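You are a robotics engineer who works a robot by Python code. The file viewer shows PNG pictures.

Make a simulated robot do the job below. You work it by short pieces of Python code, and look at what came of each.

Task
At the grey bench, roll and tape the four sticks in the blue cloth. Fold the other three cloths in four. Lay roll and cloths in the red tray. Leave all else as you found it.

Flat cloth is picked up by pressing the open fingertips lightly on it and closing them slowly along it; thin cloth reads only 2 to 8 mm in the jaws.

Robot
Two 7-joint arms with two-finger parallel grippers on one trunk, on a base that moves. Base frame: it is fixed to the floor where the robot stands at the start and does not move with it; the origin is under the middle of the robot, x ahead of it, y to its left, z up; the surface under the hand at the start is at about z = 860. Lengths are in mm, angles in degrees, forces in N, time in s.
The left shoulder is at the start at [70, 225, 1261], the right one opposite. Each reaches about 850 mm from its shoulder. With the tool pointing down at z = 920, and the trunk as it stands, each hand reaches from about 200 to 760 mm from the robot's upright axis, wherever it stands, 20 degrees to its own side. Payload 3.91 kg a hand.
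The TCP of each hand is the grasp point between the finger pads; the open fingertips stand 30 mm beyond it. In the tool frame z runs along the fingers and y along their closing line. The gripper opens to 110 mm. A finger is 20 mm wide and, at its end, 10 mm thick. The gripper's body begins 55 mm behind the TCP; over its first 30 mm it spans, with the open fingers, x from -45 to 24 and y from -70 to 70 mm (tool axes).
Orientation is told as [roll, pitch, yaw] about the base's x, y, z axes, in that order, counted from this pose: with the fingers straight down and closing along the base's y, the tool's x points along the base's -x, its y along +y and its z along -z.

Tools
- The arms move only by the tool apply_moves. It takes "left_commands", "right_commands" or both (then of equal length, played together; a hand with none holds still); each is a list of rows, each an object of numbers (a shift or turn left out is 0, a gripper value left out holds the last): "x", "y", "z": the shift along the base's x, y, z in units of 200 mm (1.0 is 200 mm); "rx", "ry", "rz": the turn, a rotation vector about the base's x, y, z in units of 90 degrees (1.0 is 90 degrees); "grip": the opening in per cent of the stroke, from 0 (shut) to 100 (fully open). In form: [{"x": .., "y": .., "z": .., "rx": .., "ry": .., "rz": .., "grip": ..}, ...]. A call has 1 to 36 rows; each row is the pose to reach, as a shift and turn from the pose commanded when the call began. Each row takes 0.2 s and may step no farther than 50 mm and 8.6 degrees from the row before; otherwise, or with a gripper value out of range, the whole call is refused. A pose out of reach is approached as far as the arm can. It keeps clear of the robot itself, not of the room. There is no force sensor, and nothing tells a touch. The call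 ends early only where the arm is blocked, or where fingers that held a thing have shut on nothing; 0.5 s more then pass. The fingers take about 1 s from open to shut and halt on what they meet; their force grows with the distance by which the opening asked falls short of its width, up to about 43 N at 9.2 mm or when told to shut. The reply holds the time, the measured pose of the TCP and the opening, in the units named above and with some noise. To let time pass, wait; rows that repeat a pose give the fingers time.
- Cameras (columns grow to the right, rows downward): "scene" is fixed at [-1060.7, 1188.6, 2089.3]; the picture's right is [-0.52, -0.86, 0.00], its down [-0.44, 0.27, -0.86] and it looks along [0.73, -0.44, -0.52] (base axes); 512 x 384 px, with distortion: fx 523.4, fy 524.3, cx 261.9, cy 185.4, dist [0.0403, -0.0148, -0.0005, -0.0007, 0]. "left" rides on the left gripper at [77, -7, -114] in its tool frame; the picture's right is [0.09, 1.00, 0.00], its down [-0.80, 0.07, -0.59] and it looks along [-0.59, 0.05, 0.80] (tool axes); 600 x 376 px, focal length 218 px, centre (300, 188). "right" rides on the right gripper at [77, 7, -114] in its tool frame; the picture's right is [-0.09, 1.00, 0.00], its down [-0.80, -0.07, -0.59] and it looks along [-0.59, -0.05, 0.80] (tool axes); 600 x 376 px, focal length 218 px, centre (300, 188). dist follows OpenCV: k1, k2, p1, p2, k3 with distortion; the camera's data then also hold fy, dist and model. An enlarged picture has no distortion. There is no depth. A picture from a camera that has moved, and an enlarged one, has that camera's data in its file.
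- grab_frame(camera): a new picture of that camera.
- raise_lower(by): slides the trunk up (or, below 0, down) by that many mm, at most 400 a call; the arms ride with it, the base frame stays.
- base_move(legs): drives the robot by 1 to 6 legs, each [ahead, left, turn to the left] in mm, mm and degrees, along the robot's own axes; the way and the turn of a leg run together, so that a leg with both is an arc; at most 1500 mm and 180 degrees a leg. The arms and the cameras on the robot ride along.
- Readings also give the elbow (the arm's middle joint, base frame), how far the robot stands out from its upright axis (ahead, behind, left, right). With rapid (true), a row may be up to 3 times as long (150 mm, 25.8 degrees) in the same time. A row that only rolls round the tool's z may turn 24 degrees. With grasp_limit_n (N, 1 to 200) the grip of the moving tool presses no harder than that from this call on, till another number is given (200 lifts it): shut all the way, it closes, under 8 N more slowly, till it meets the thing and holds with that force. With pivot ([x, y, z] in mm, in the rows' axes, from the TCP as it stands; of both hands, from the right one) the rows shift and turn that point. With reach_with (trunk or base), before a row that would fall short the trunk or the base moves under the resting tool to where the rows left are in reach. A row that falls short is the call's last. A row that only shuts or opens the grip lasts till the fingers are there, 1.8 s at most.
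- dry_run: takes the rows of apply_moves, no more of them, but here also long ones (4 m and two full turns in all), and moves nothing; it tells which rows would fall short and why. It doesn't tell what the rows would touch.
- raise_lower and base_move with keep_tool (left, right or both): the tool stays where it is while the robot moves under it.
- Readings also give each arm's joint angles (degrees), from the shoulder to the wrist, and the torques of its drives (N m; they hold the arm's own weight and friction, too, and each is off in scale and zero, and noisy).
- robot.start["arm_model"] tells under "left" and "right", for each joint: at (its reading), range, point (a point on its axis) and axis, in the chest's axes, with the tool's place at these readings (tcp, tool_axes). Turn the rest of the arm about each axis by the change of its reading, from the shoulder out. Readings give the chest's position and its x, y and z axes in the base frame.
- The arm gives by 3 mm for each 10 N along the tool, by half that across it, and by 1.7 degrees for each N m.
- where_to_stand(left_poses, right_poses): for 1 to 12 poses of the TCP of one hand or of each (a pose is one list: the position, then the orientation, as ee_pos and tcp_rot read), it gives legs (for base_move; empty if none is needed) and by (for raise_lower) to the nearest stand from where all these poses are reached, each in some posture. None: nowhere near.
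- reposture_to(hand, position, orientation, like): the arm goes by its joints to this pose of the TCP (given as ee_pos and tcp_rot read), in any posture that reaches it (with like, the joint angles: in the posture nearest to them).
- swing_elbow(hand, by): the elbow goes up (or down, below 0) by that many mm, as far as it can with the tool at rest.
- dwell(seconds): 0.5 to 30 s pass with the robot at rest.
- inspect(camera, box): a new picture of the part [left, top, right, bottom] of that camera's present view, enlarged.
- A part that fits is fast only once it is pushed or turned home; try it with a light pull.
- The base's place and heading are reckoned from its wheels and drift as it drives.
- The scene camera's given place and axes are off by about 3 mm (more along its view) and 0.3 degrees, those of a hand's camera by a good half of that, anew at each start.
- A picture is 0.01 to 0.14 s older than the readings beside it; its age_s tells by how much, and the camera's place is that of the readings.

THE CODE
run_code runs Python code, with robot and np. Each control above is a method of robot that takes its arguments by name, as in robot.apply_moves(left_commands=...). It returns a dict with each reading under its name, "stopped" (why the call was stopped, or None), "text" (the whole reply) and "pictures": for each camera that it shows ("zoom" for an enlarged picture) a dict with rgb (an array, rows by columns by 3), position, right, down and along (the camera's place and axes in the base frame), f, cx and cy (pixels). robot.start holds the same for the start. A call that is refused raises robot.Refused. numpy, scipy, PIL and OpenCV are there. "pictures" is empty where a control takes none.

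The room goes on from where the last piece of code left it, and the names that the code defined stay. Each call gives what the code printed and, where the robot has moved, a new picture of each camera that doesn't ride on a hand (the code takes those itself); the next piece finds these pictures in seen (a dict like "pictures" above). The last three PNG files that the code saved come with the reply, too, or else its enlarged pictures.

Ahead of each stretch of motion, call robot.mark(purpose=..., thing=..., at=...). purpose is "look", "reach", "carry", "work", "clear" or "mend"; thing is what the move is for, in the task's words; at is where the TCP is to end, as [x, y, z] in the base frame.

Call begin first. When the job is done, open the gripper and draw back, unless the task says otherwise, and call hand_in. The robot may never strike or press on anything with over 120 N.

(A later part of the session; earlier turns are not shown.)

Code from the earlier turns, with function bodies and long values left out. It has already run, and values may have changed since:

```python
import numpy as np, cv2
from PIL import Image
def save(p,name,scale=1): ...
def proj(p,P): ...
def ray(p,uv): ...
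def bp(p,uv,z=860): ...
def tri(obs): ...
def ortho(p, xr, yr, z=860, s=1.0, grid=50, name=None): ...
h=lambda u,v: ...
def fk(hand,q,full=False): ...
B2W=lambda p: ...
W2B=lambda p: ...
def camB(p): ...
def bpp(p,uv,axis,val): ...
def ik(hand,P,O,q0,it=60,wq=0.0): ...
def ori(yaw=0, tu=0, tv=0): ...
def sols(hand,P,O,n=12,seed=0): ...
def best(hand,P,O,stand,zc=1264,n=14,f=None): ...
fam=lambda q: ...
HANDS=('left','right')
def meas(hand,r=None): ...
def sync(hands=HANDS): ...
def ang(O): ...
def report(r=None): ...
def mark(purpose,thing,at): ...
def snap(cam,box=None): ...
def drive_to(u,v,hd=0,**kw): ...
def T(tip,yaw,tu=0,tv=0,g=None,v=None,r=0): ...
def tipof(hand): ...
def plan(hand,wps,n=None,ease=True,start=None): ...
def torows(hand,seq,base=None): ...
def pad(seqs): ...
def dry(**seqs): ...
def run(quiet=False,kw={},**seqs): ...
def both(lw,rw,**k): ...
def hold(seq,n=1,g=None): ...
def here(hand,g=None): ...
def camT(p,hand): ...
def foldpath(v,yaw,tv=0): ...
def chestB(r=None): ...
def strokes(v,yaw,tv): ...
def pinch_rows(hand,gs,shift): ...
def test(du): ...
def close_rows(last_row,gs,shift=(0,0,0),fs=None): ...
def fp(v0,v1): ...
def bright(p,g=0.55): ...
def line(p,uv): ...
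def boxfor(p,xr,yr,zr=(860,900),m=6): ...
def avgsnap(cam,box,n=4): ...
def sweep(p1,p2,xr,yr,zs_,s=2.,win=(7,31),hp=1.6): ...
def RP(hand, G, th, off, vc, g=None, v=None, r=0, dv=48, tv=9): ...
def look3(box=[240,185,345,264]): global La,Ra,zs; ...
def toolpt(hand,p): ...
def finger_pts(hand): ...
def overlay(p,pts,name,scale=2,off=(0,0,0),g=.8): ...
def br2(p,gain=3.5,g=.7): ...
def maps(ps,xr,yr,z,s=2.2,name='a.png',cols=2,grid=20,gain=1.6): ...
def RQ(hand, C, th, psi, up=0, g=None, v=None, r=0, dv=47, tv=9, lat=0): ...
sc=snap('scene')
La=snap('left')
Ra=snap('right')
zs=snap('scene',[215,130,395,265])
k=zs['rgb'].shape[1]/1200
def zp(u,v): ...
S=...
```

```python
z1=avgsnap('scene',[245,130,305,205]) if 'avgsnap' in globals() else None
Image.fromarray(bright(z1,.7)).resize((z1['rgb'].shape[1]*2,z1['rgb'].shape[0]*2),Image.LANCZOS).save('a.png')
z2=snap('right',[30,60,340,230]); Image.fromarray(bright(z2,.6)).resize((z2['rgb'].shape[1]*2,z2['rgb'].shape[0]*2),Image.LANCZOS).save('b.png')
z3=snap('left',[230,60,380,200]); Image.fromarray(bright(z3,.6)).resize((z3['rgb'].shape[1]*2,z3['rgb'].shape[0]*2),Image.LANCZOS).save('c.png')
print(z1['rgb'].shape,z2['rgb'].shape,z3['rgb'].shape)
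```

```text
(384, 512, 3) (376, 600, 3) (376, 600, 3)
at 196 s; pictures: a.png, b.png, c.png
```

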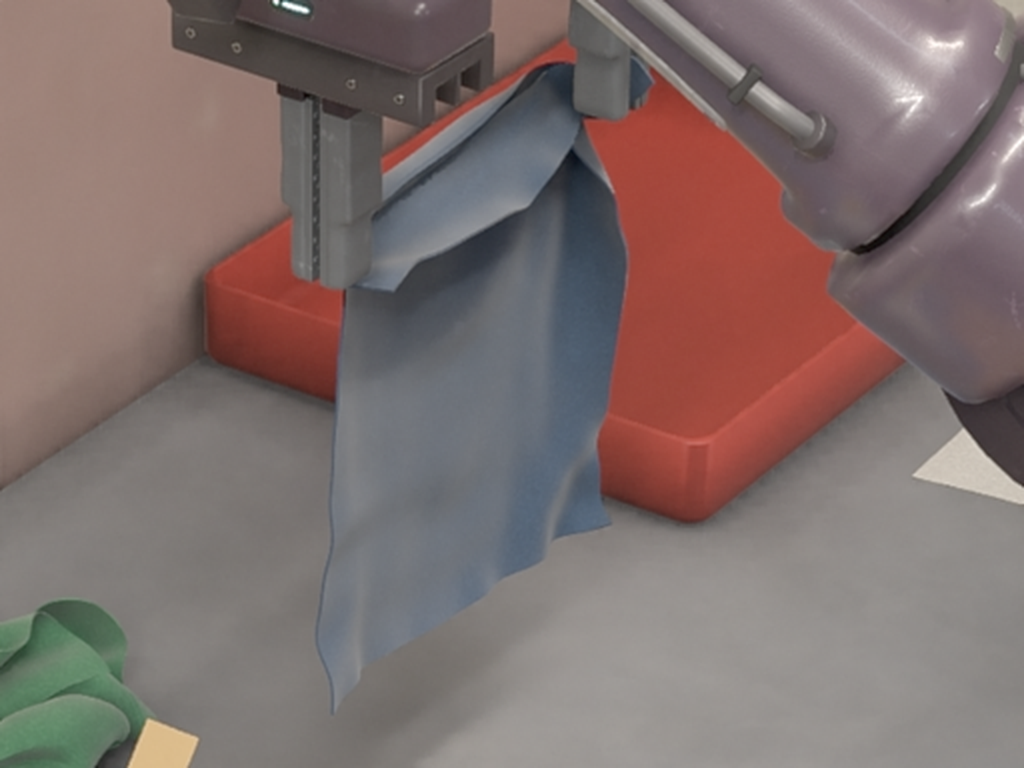

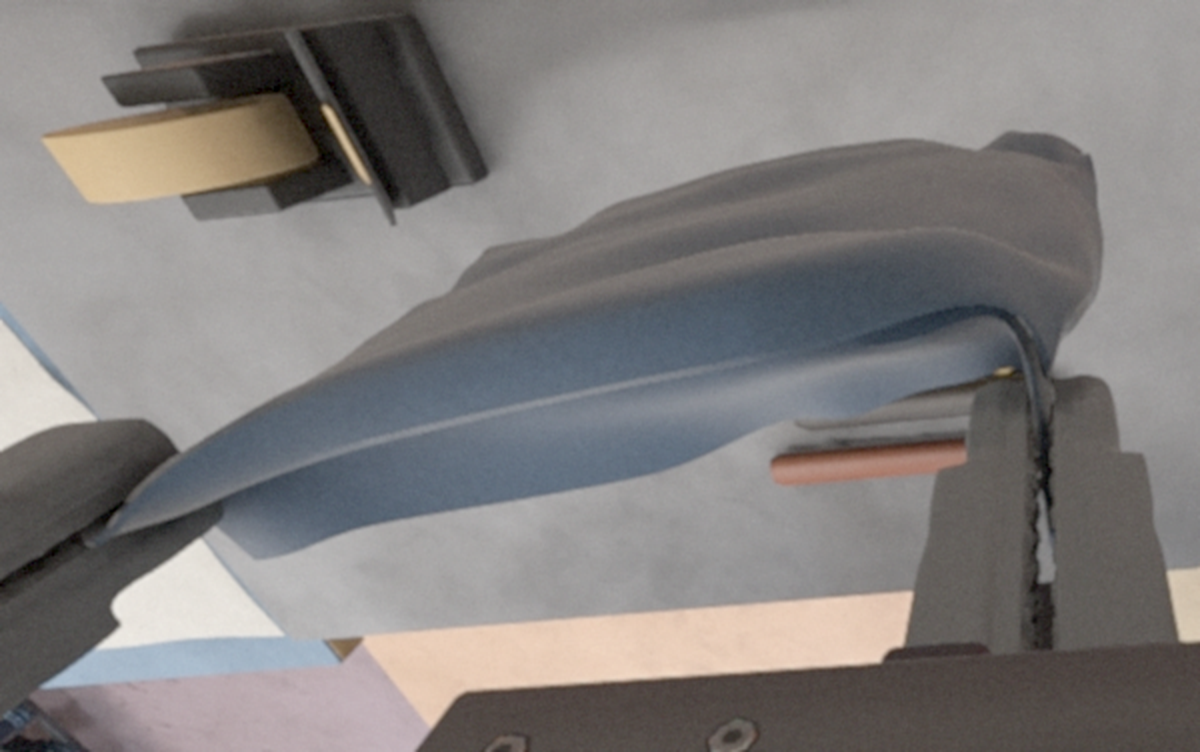

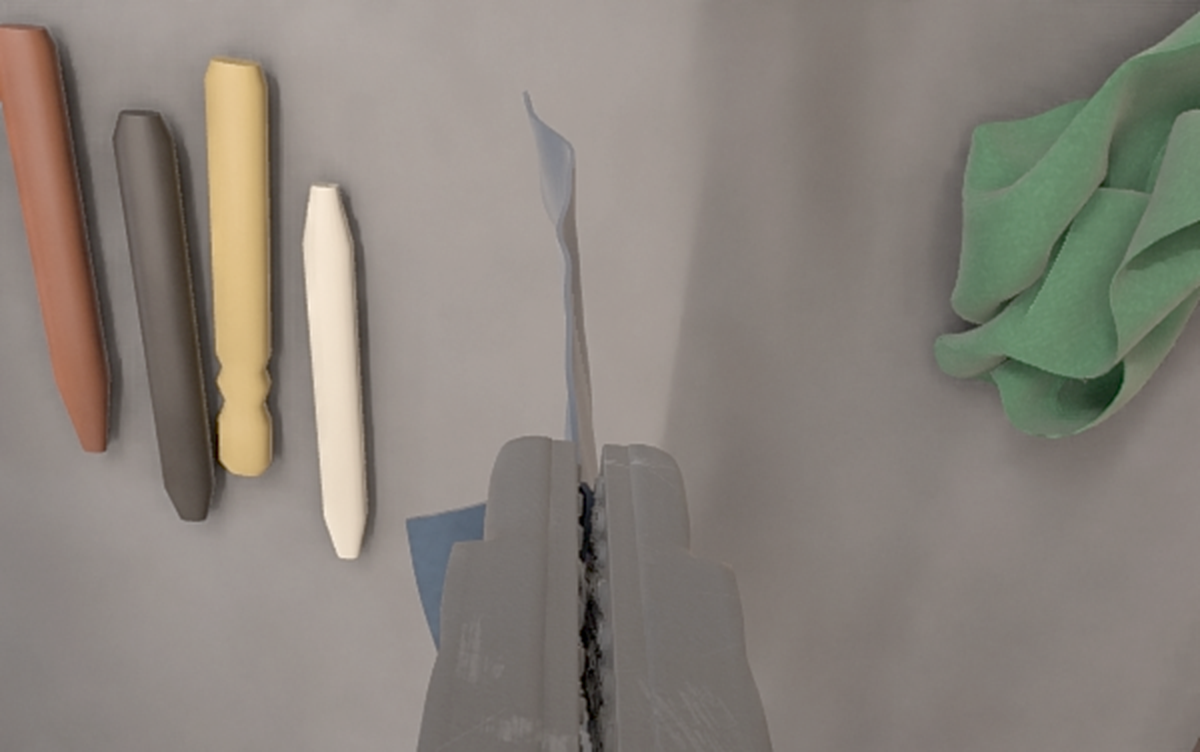

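```python
mark('mend','blue cloth',[355,-125,895])
drive_to(58,-212)
print(tipof('left'),tipof('right'))
vl,vr=-124,-307
def lay(v,y0,y1):
    ys=np.linspace(y0,y1,4)
    return [T([552,v,1065],ys[2],r=40),T([500,v,985],ys[3],r=30,v=36),T([430,v,915],ys[3],r=30,v=34),T([380,v,882],ys[3],r=15,v=28),T([356,v,864],ys[3],v=18)]
s=both(lay(vl,-90,-90),lay(vr,180,262))
r=dry(**s)
```

```text
t 197.9 stopped None
left [ 529.9 -136.  1190. ] [-89.9  -0.1   0.1] err [0. 0. 0.] w 1.9 q [ 131.   20. -120.  101.  -69.   34.   77.]
right [ 524.1 -313.3 1189.4] [179.9   0.1  -0.3] err [0. 0. 0.] w 3.1 q [ 130.   24. -119.  103.  -71.   33.  -15.]
stand [  58.  -215.5] -0.1 chest z 1335.3
[ 529.9 -136.1 1160. ] [ 524.1 -313.1 1159.4]
18 rows: every row is in reach
at 199 s; pictures: scene
```

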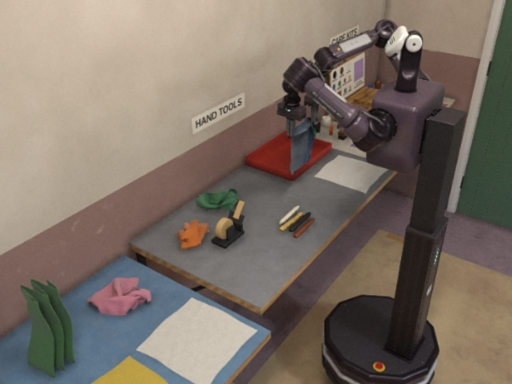

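```python
run(**s)
look3([270,150,370,225])
```

```text
t 203.9 stopped None
left [ 355.  -122.3  894.5] [-90.   -0.1  -0. ] err [-1.   1.7  0.5] w 1.9 q [  88.   23. -127.  118.  -56.  -19.   90.]
right [ 355.5 -304.9  894.2] [-98.2   0.1  -0. ] err [-0.5  2.1  0.2] w 3.0 q [  89.   22. -128.  118.  -55.  -18.  -82.]
stand [  58.  -215.5] -0.1 chest z 1335.3
at 204 s; pictures: scene, a.png, b.png, c.png
```

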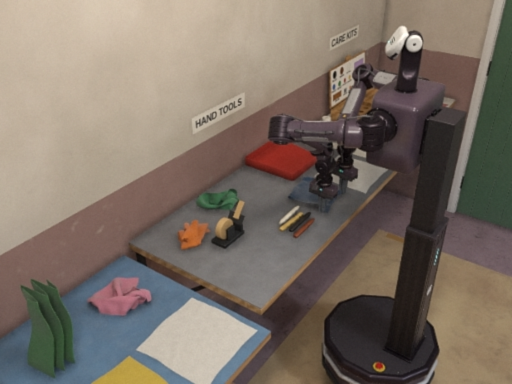

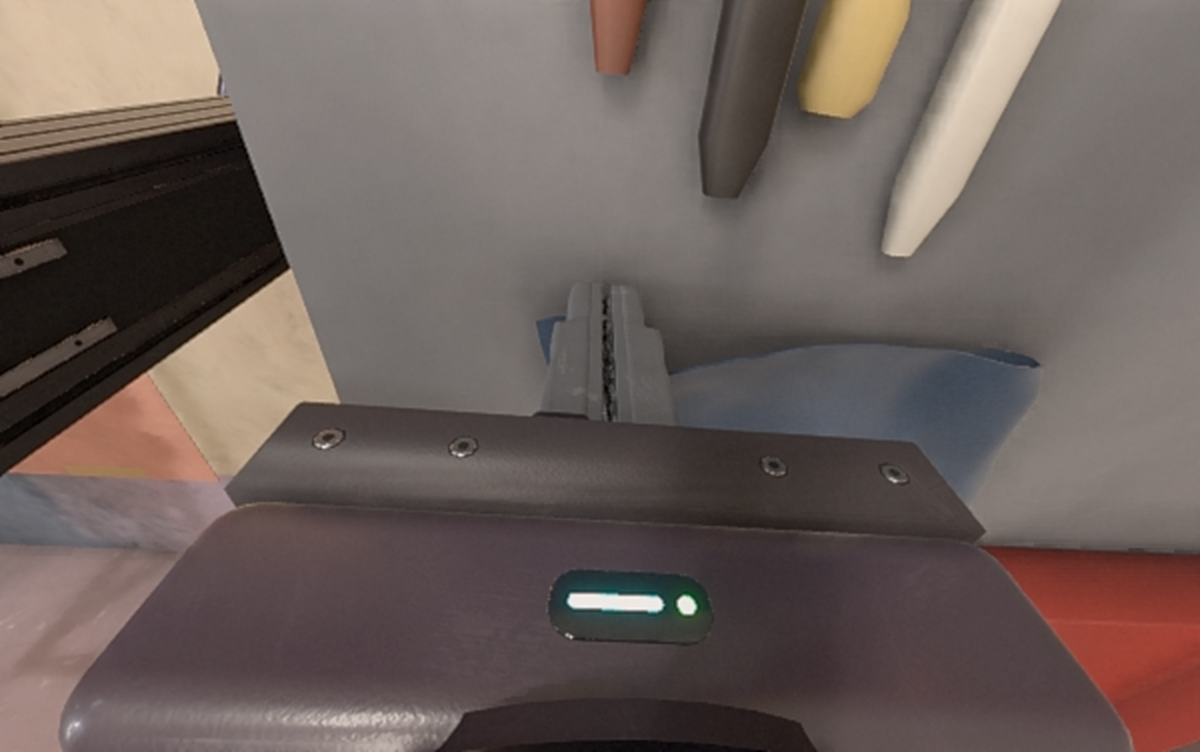

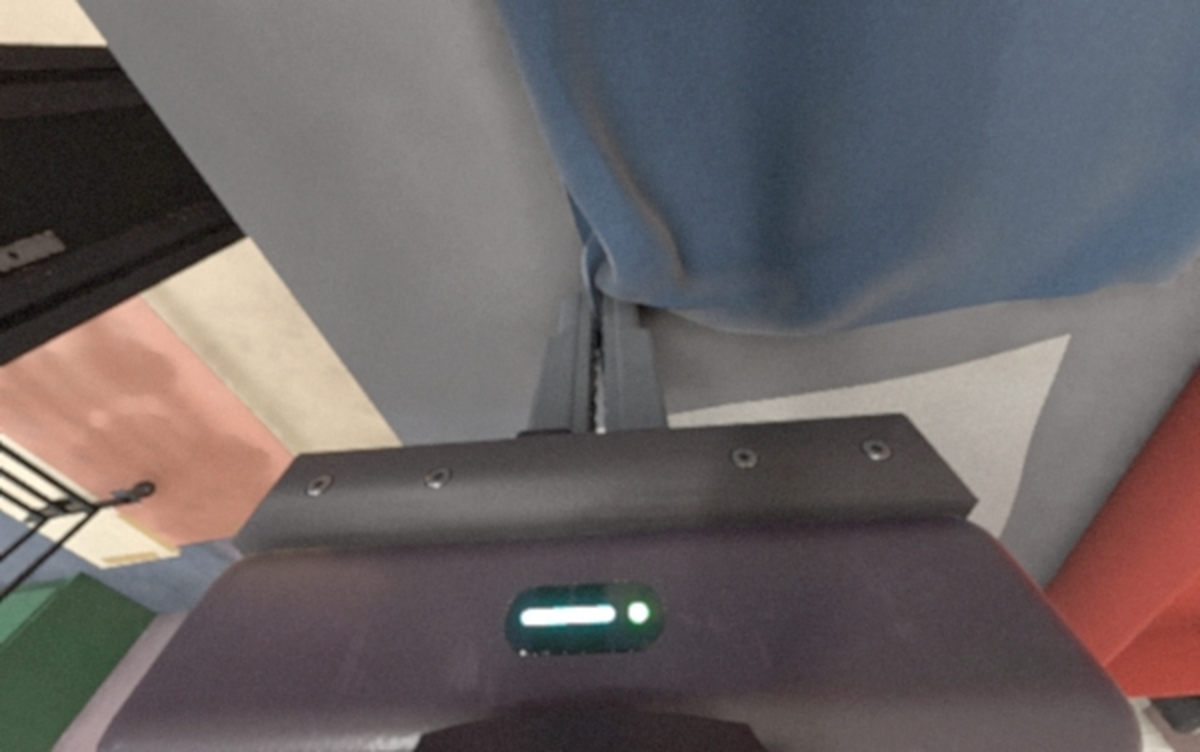

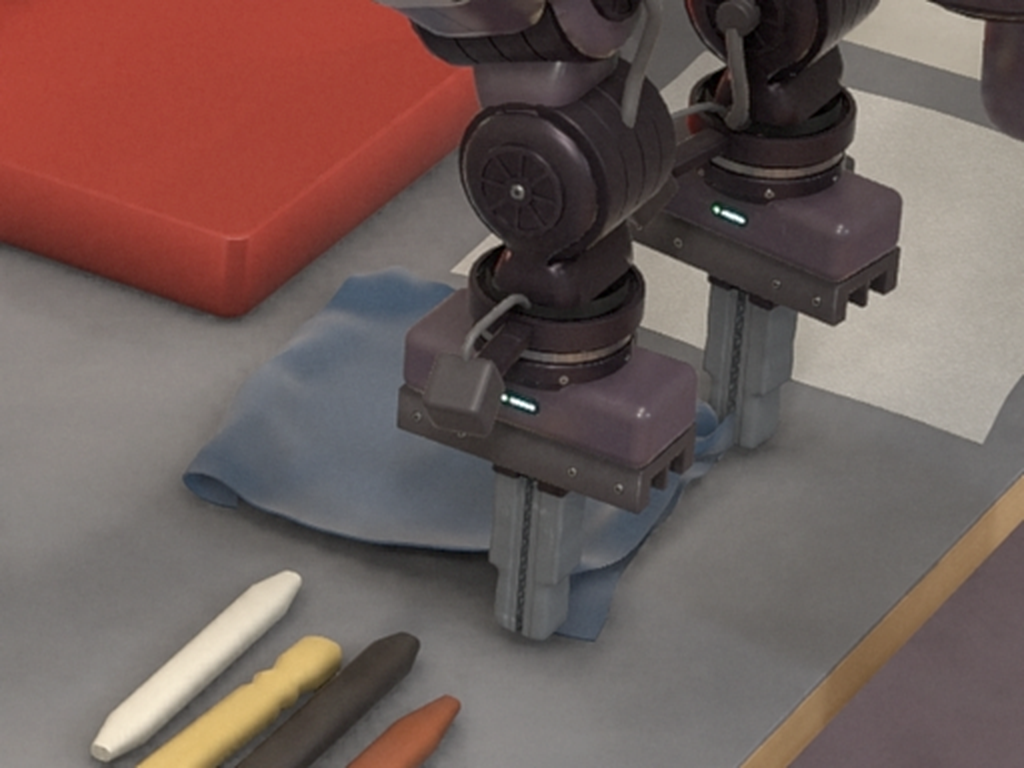

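```python
mark('mend','blue cloth',[568,vl,1100])
def up(v,y): return [T([410,v,935],y,r=30),T([490,v,1040],y,r=40),T([568,v,1072],y)]
s=both(up(vl,-90),up(vr,262)); r=dry(**s); assert 'every row' in r['text']
run(**s)
look3([265,120,355,187])
```

```text
8 rows: every row is in reach
t 206.0 stopped None
left [ 567.3 -122.4 1102.2] [-89.9  -0.1   0.1] err [-0.7  1.6  0.2] w 1.9 q [ 113.   21. -115.   92.  -73.   20.   69.]
right [ 567.6 -304.8 1103.1] [-97.7   0.1  -0.1] err [-0.4  2.2  1.1] w 2.9 q [ 114.   21. -117.   91.  -71.   22. -103.]
stand [  58.  -215.5] -0.1 chest z 1334.9
at 208 s; pictures: scene, a.png, b.png, c.png
```

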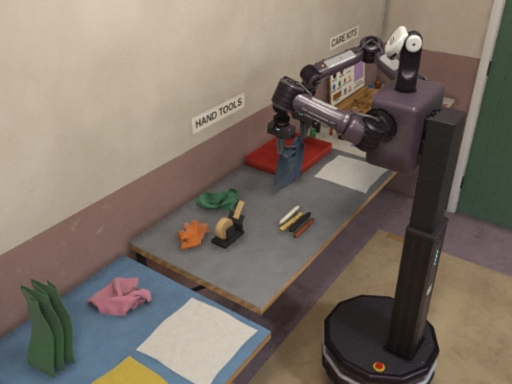

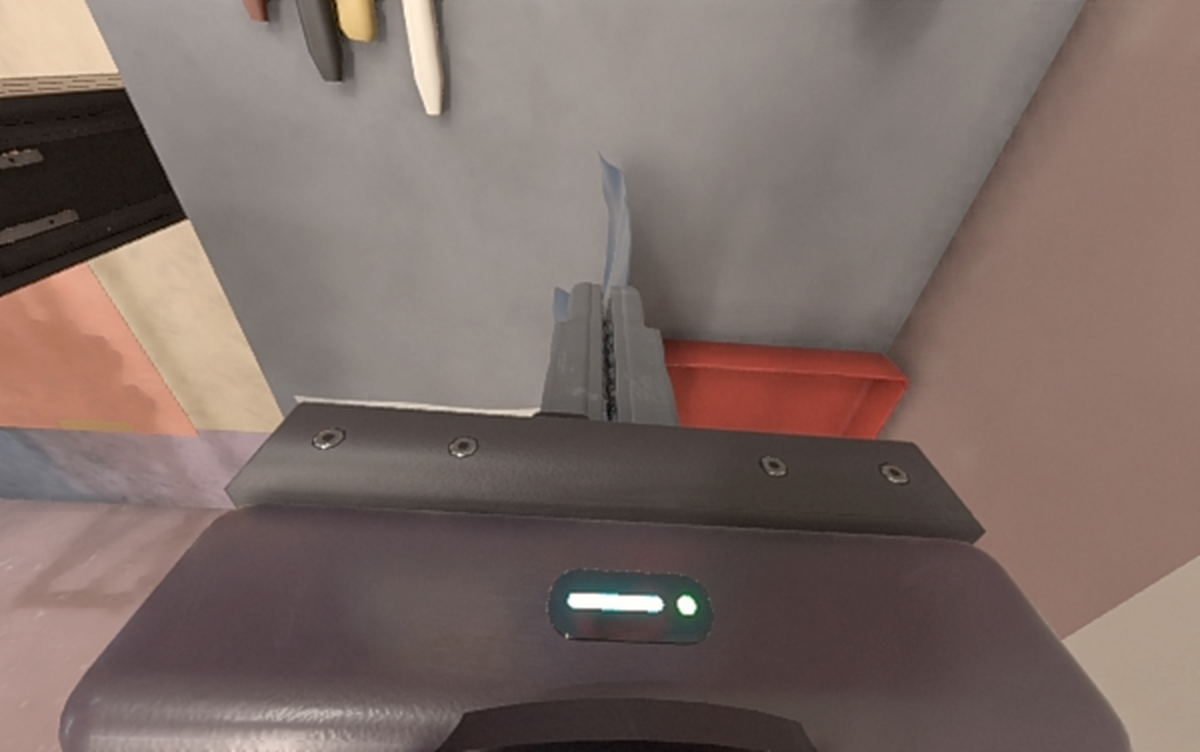

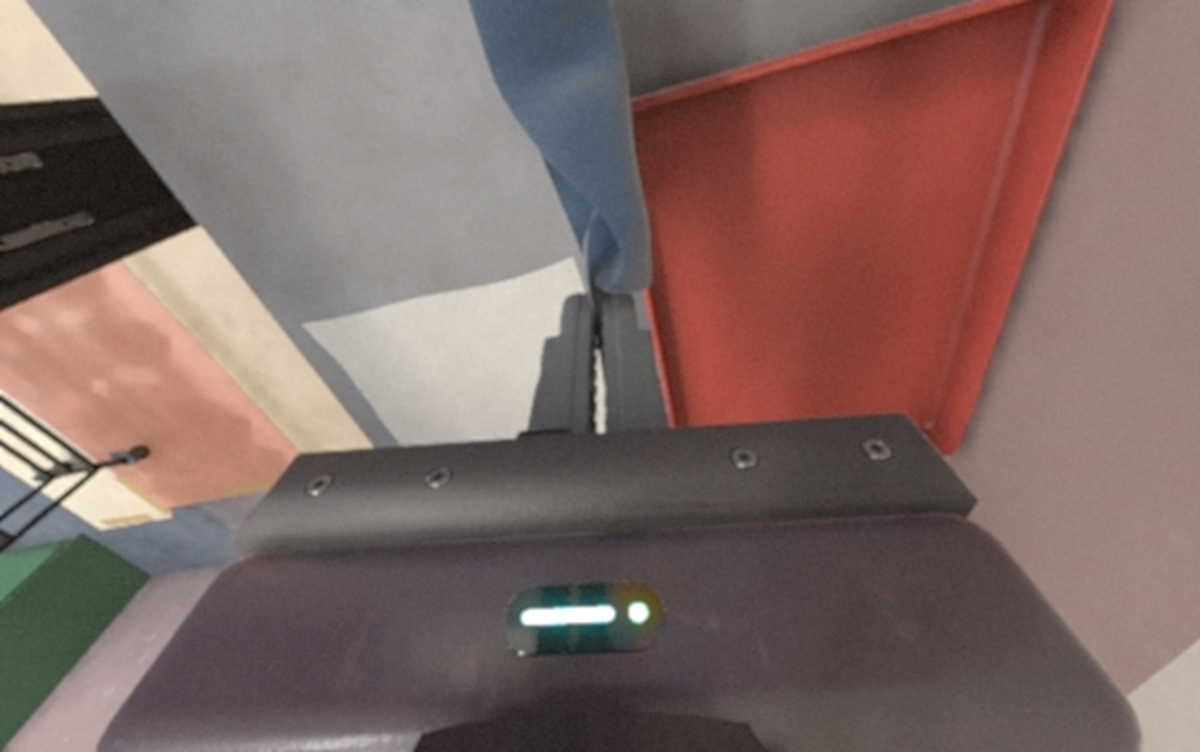

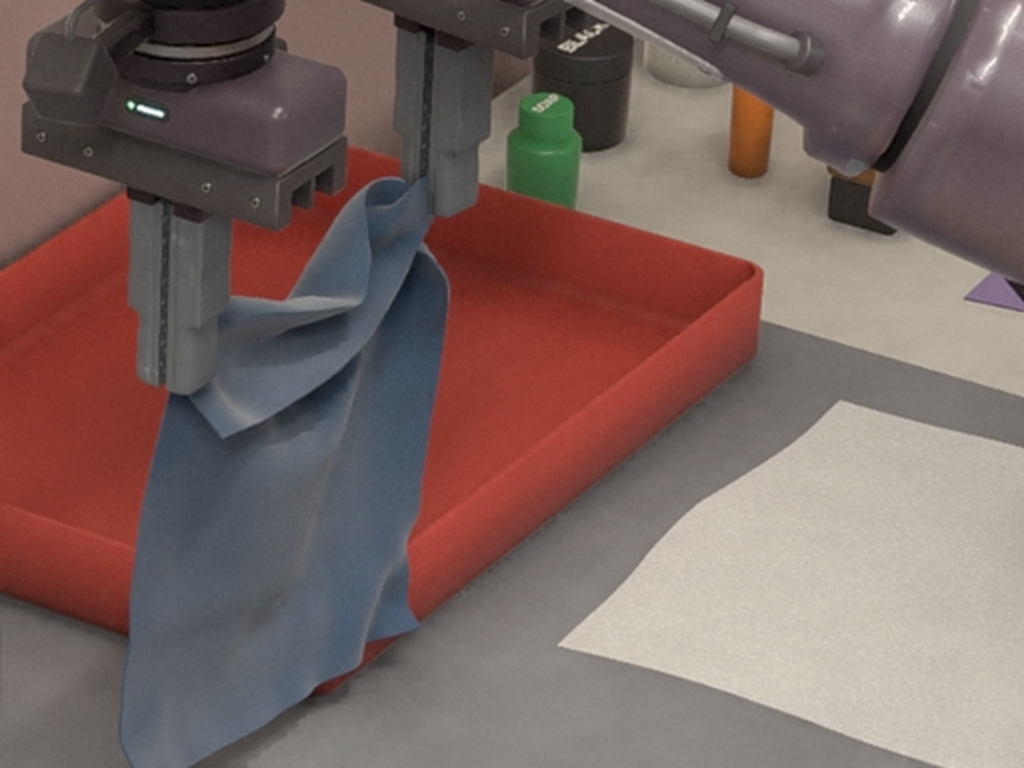

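```python
z1=avgsnap('scene',[255,140,335,200]); Image.fromarray(bright(z1,.7)).resize((1024,768),Image.LANCZOS).save('a.png')
z2=snap('right',[200,0,400,160]); Image.fromarray(bright(z2,.55)).resize((1200,752),Image.LANCZOS).save('b.png')
for u in (555,565,575,585): print('BR',u,bpp(zs,h(418,627),0,u))
```

```text
BR 555 [ 555.  -293.4  894.9]
BR 565 [ 565.  -310.9  883.4]
BR 575 [ 575.  -328.3  871.9]
BR 585 [ 585.  -345.7  860.4]
at 209 s; pictures: a.png, b.png
```

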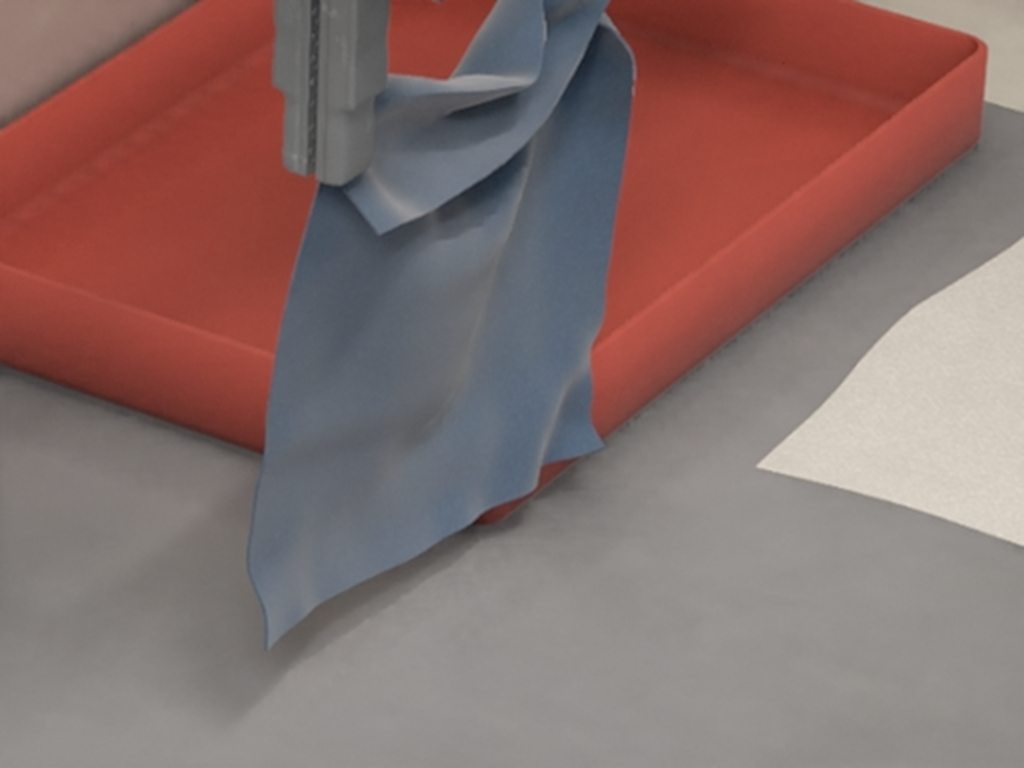

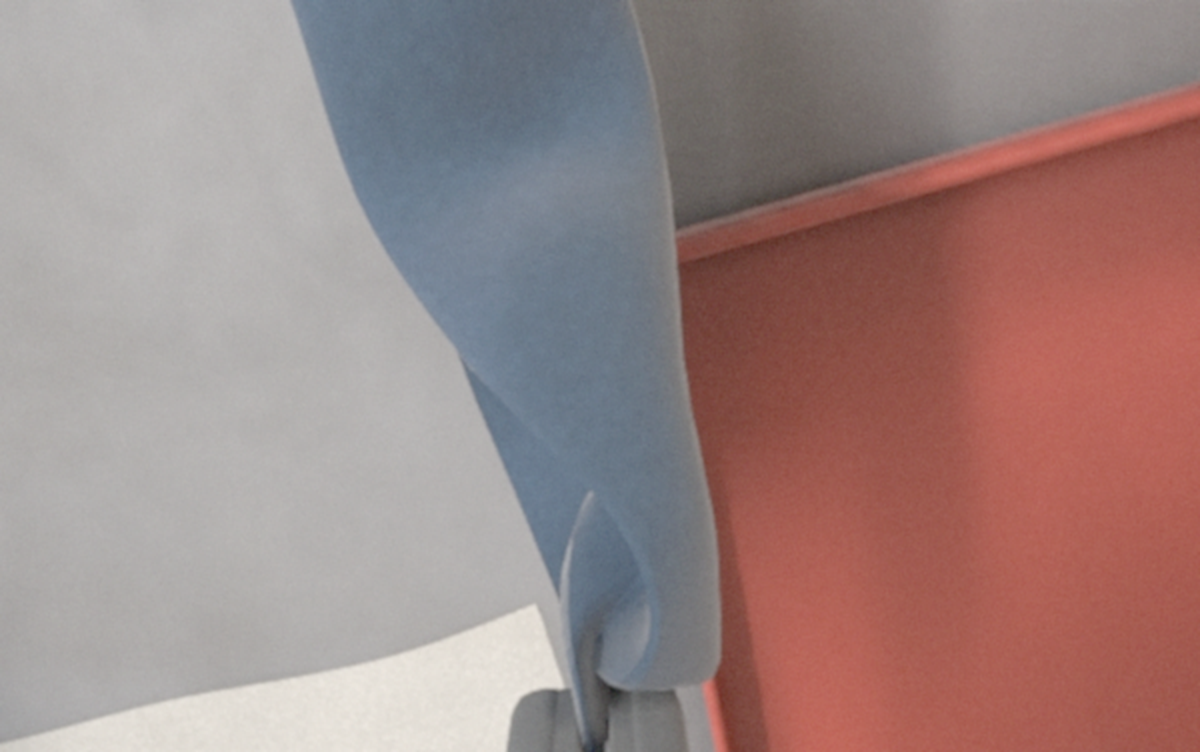

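```python
vl,vr=-127,-328
def lay2(v,y): return [T([450,v,1088],y,r=40),T([280,v,1078],y,r=15,v=40),T([278,v,1040],y,r=10,v=22),T([318,v,1012],y,r=20,v=26),T([375,v,950],y,r=30,v=32),T([435,v,893],y,r=25,v=30),T([474,v,868],y,v=22)]
s=both(lay2(vl,-90),lay2(vr,262)); r=dry(**s)
```

```text
19 rows: left hand would fall short: row 7, 8, 9 (row 7: joint 4, 5 at its end (1 is at the shoulder); short by 15.0 mm and 0.0 degrees; another posture of the arm reaches the last pose; with reach_with the robot looks for a place from which the rows are in reach)
right hand would fall short: row 7, 8, 9, 10 (row 7: joint 4, 5 at its end (1 is at the shoulder); short by 30.0 mm and 0.0 degrees; another posture of the arm reaches the last pose; with reach_with the robot looks for a place from which the rows are in reach)
at 209 s; pictures: scene
```

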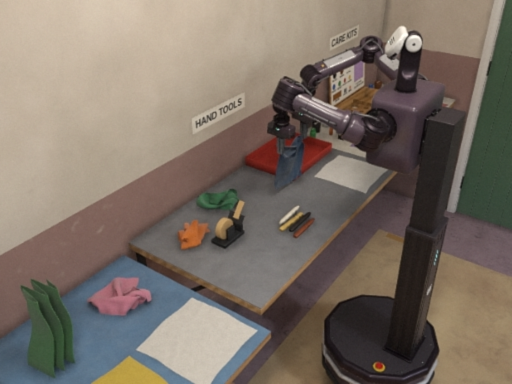

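```python
def lay2(v,y,t=20): return [T([450,v,1088],y,6,r=40),T([282,v,1076],y,t,r=15,v=40),T([280,v,1038],y,t,r=10,v=22),T([320,v,1010],y,t,r=20,v=26),T([375,v,950],y,t,r=30,v=32),T([435,v,895],y,t,r=25,v=30),T([474,v,872],y,t,v=22)]
s=both(lay2(vl,-90),lay2(vr,262)); r=dry(**s)
if 'every row' in r['text']:
    mark('mend','blue cloth',[484,vl,900])
    run(**s); look3([262,150,362,225])
```

```text
19 rows: every row is in reach
t 212.8 stopped None
left [ 483.6 -125.3  900. ] [-89.9  20.2   0.1] err [-0.6  1.7 -0.2] w 1.9 q [  90.   13. -127.   79.  -61.   25.   67.]
right [ 484.1 -325.8  900. ] [-97.9  20.   -0.2] err [-0.2  2.2 -0.2] w 2.9 q [  91.   16. -128.   81.  -61.   24. -108.]
stand [  58.  -215.5] -0.1 chest z 1334.2
at 213 s; pictures: scene, a.png, b.png, c.png
```

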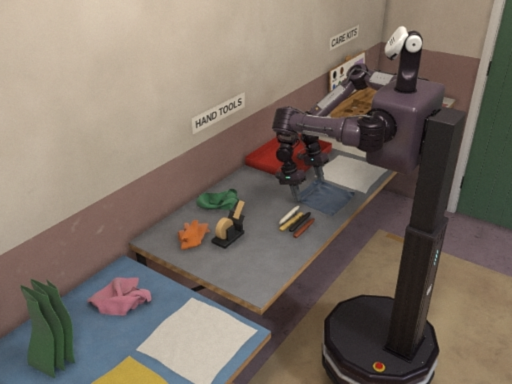

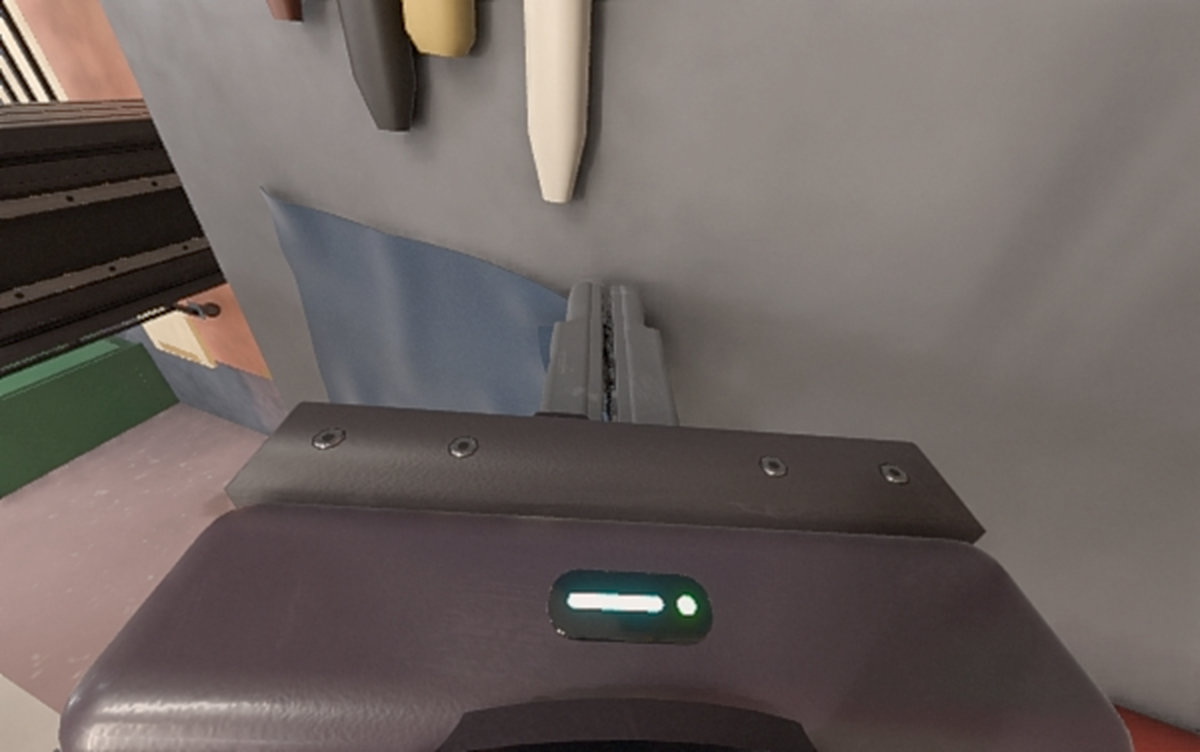

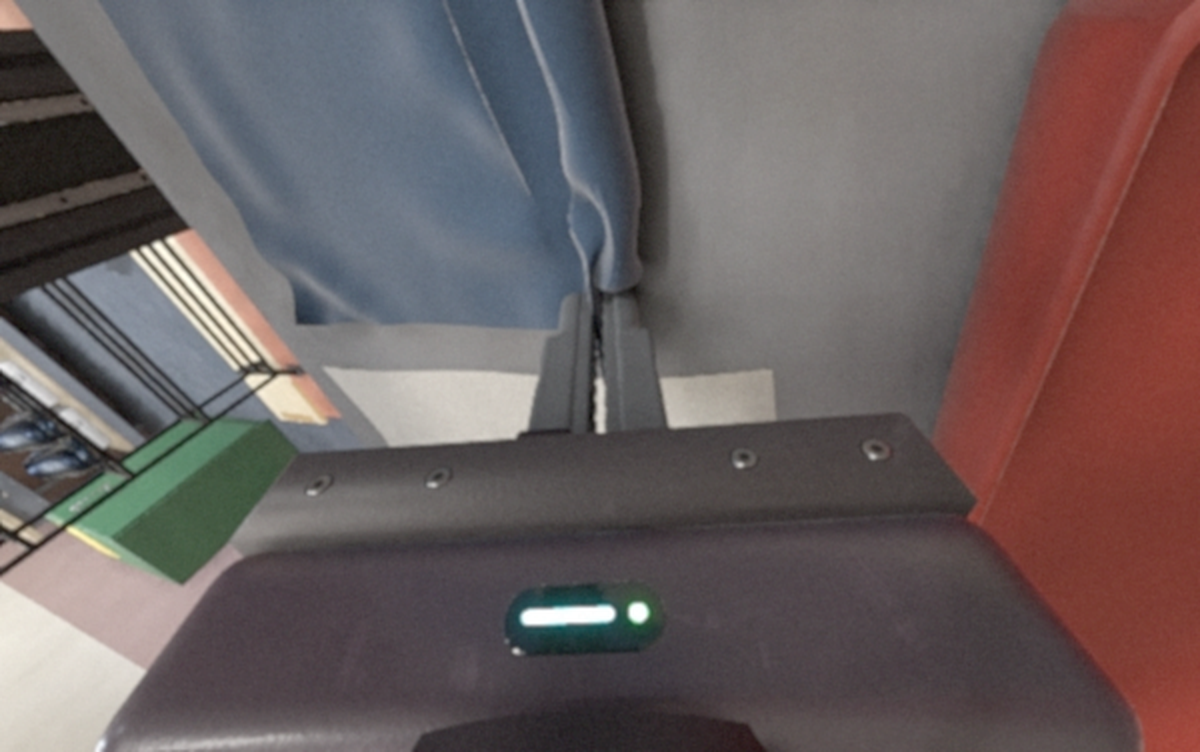

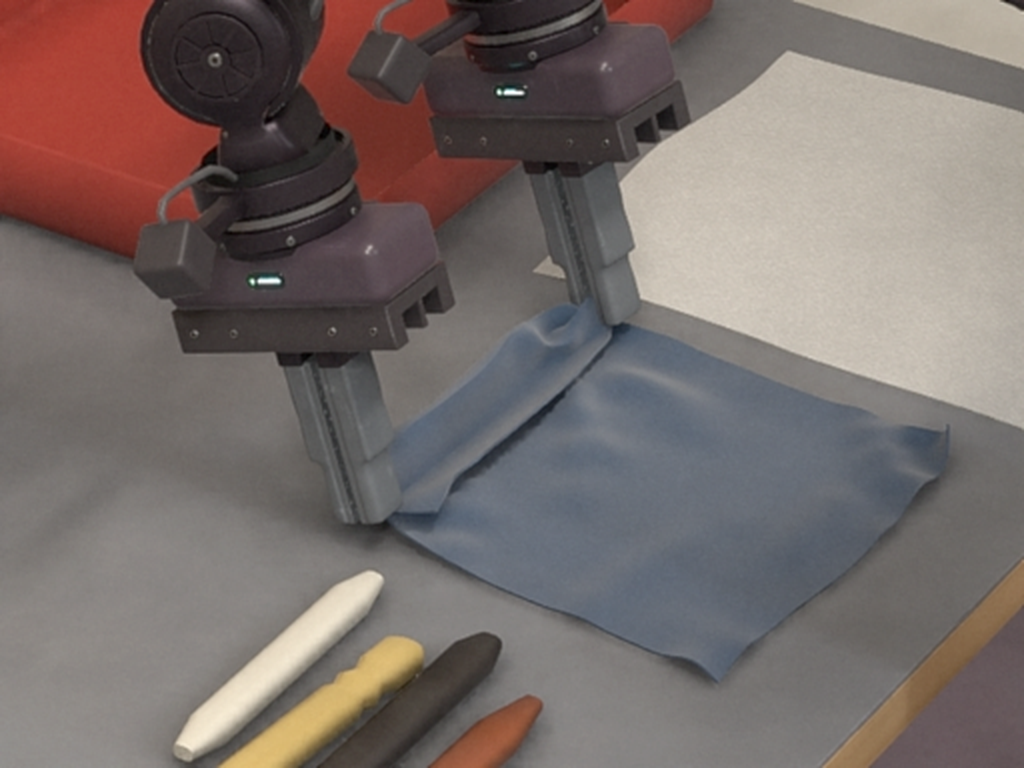

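```python
mark('clear','blue cloth',[350,27,975])
def rel(hand,v,y):
    s0=hold(here(hand,42),1)
    return s0
s0={k:hold(here(k,44),1) for k in HANDS}
lw=[T([508,vl,884],-90,18,g=44,v=22,r=10),T([515,vl,935],-90,12,r=30),T([440,-50,965],-90,4,r=40),T([350,27,945],-90,0,g=36)]
rw=[T([508,vr,884],262,18,g=44,v=22,r=10),T([515,vr,935],255,12,r=30),T([450,-375,1000],215,4,r=40),T([350,-400,1010],180,0,g=75)]
n=max(len(plan(k,w,start=s0[k][-1])) for k,w in (('left',lw),('right',rw)))
s={k:s0[k]+plan(k,w,n=n,start=s0[k][-1]) for k,w in (('left',lw),('right',rw))}
r=dry(**s); assert 'every row' in r['text']
run(**s); look3([262,150,362,225])
```

```text
16 rows: every row is in reach
t 217.2 stopped None
left [349.   29.  974.7] [-89.9   0.1   0.3] err [-1.   2.  -0.3] w 35.9 q [ 101.   66. -127.  135.  -67.  -15.   65.]
right [ 349.7 -398.3 1040.8] [179.9   0.1  -0. ] err [-0.3  1.7  0.8] w 75.1 q [ 105.   55. -114.  141.  -76.   -4.   -6.]
stand [  58.  -215.5] -0.1 chest z 1335.0
at 217 s; pictures: scene, a.png, b.png, c.png
```

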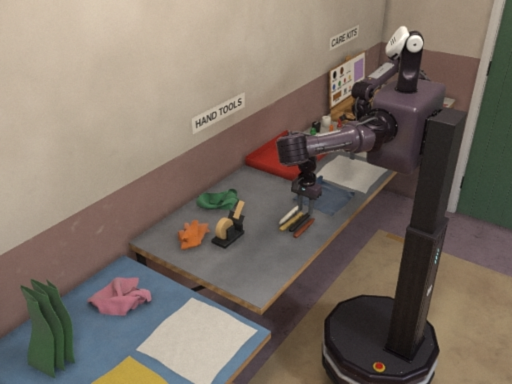

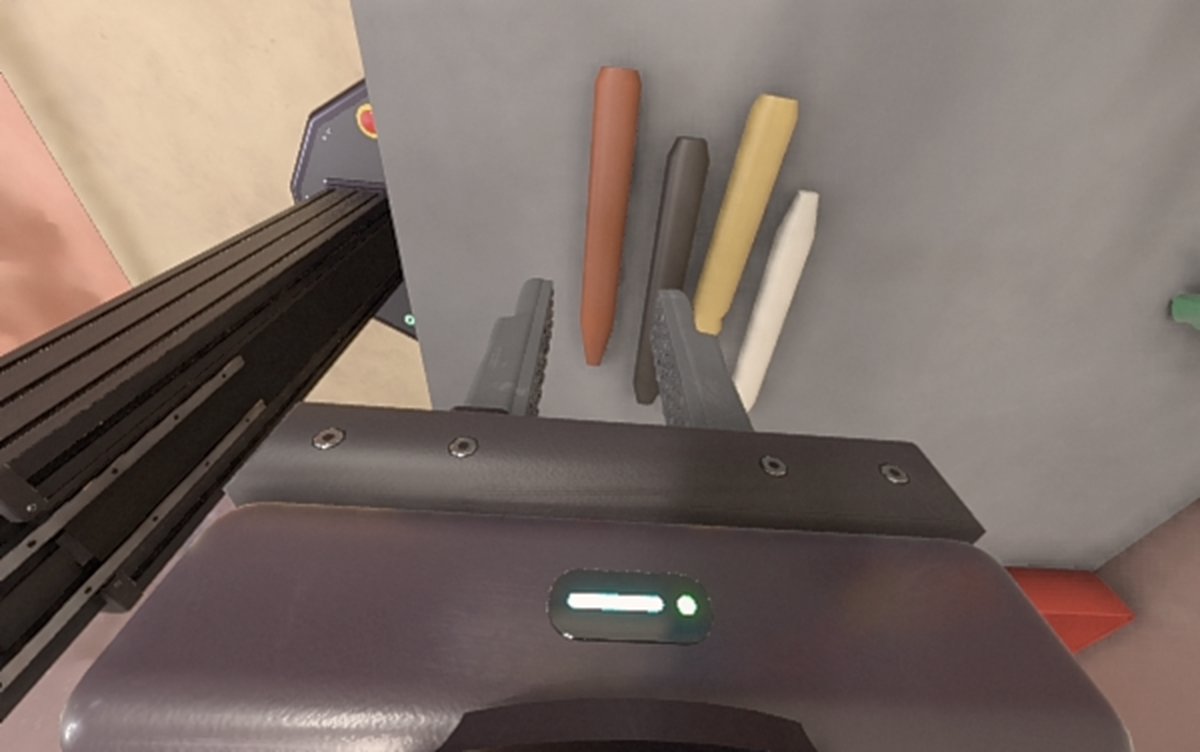

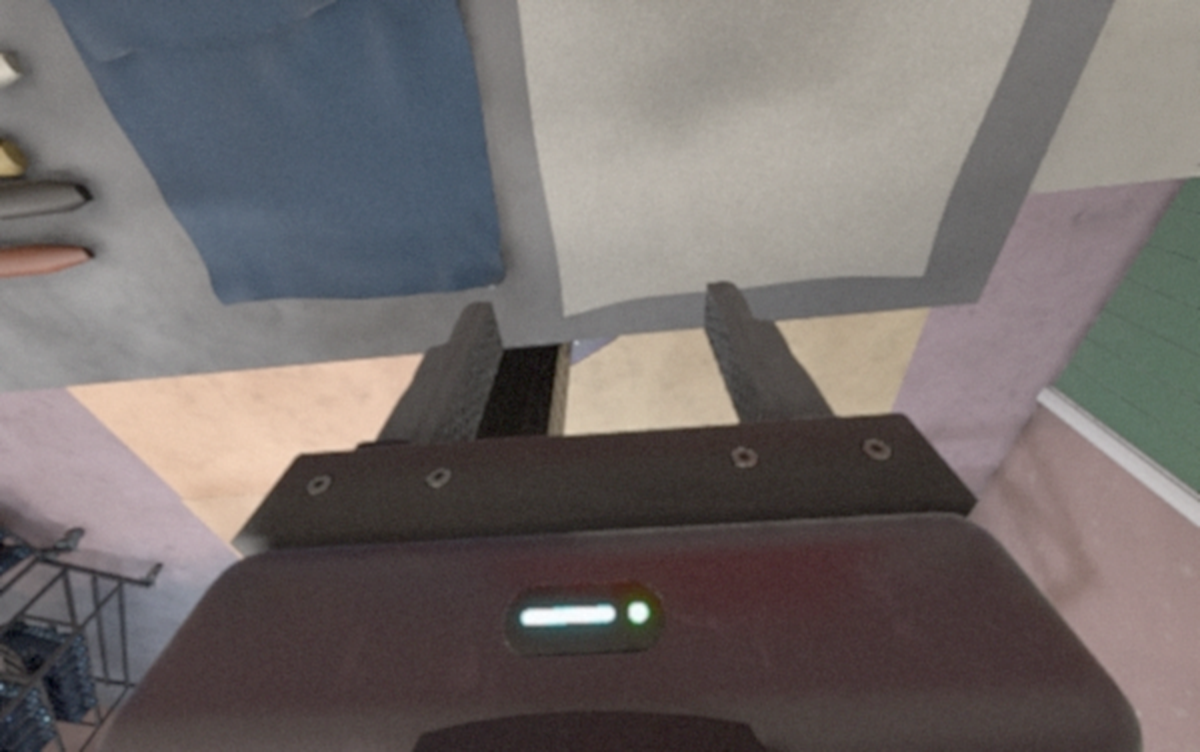

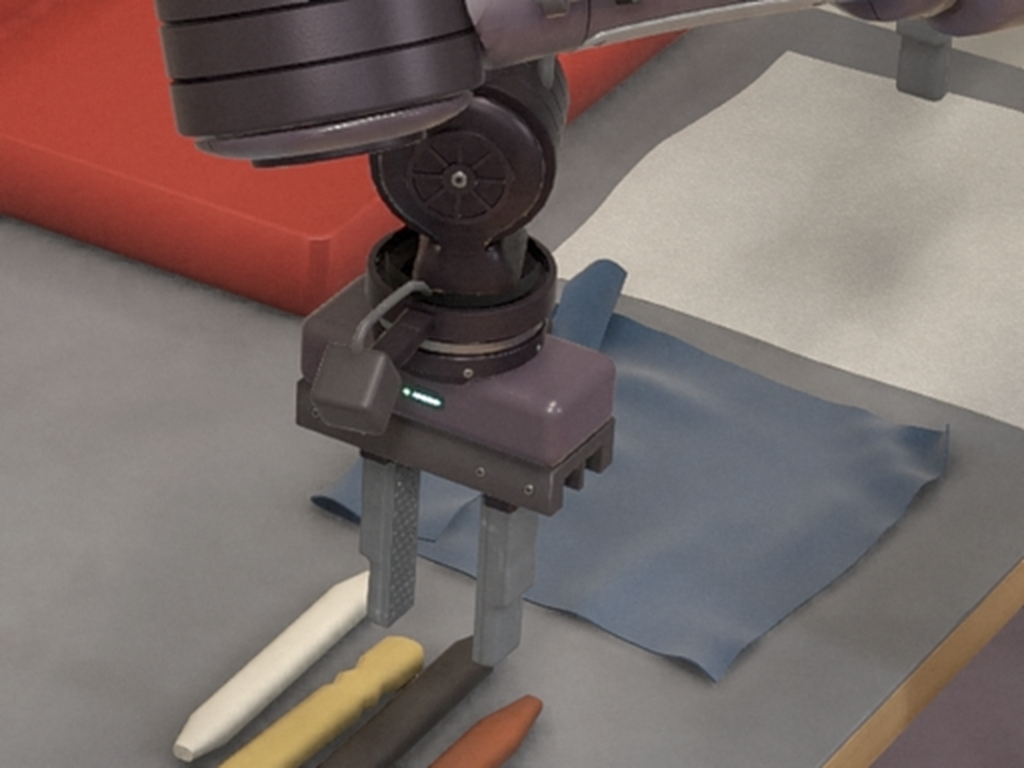

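```python
zl=avgsnap('left',[220,15,460,215]); zr=avgsnap('right',[0,0,290,180]); z1=avgsnap('scene',[285,168,362,226])
maps([zl],(320,480),(-110,120),872,s=5,name='a.png',cols=1,grid=10,gain=1.0)
maps([zr,z1],(250,540),(-380,-70),861,s=2.4,name='b.png',gain=1.3)
```

```text
at 217 s; pictures: a.png, b.png
```

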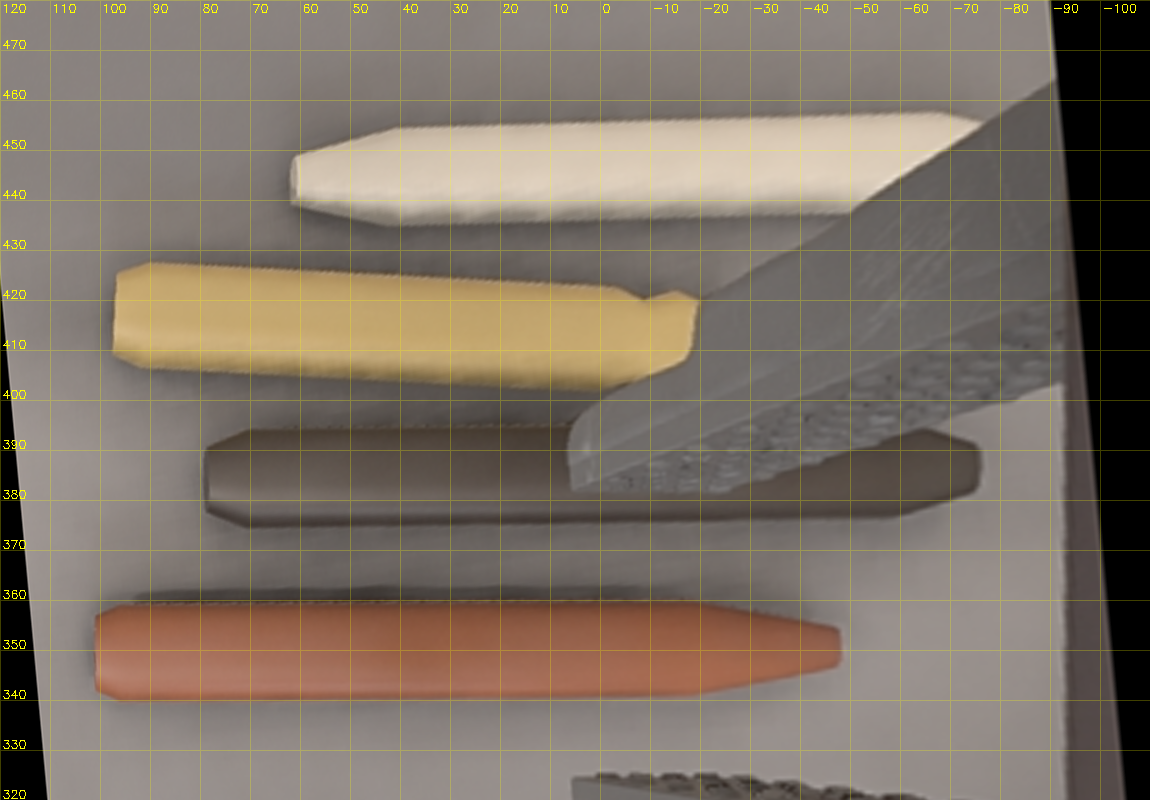

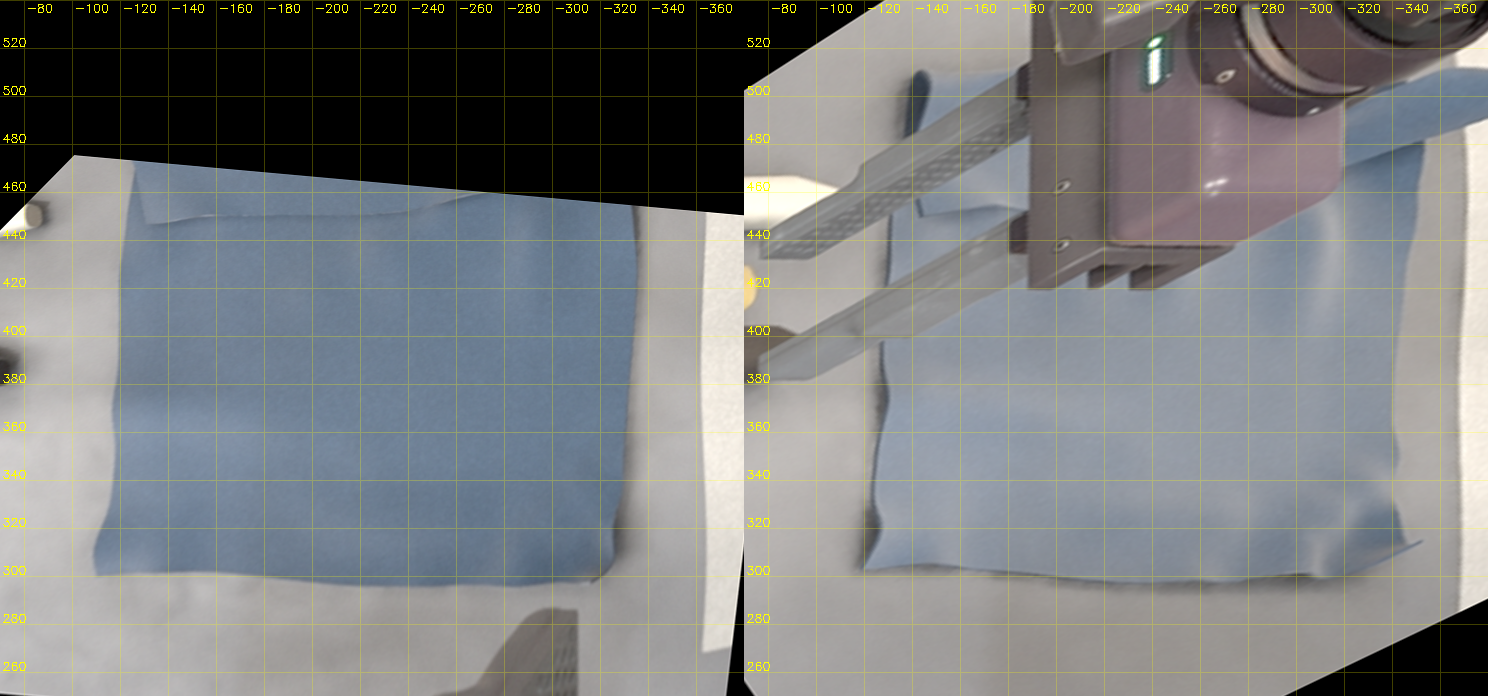

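```python
mark('reach','red stick',[351,25,894])
lw=[T([351.2,24.8,890],-90,g=27,r=0),T([351.2,24.8,864],-90,v=20)]
rw=[T([480,-335,965],180,0,g=60)]
s=both(lw,rw); r=dry(**s); assert 'every row' in r['text']
run(**s,quiet=True)
run(left=here('left',0),kw=dict(grasp_limit_n=20))
look3([275,160,345,212])
```

```text
5 rows: every row is in reach
t 220.6 stopped None
left [351.3  26.5 893.9] [-89.9  -0.    0.4] err [ 0.1  1.7 -0.1] w 18.9 q [  84.   62. -125.  124.  -56.  -24.   56.]
right [ 479.9 -333.9  994.9] [179.8  -0.1   0.1] err [-0.1  1.1 -0.1] w 60.1 q [  98.   33. -114.  109.  -70.   -0.  -16.]
stand [  58.  -215.5] -0.1 chest z 1335.0
at 221 s; pictures: scene, a.png, b.png, c.png
```

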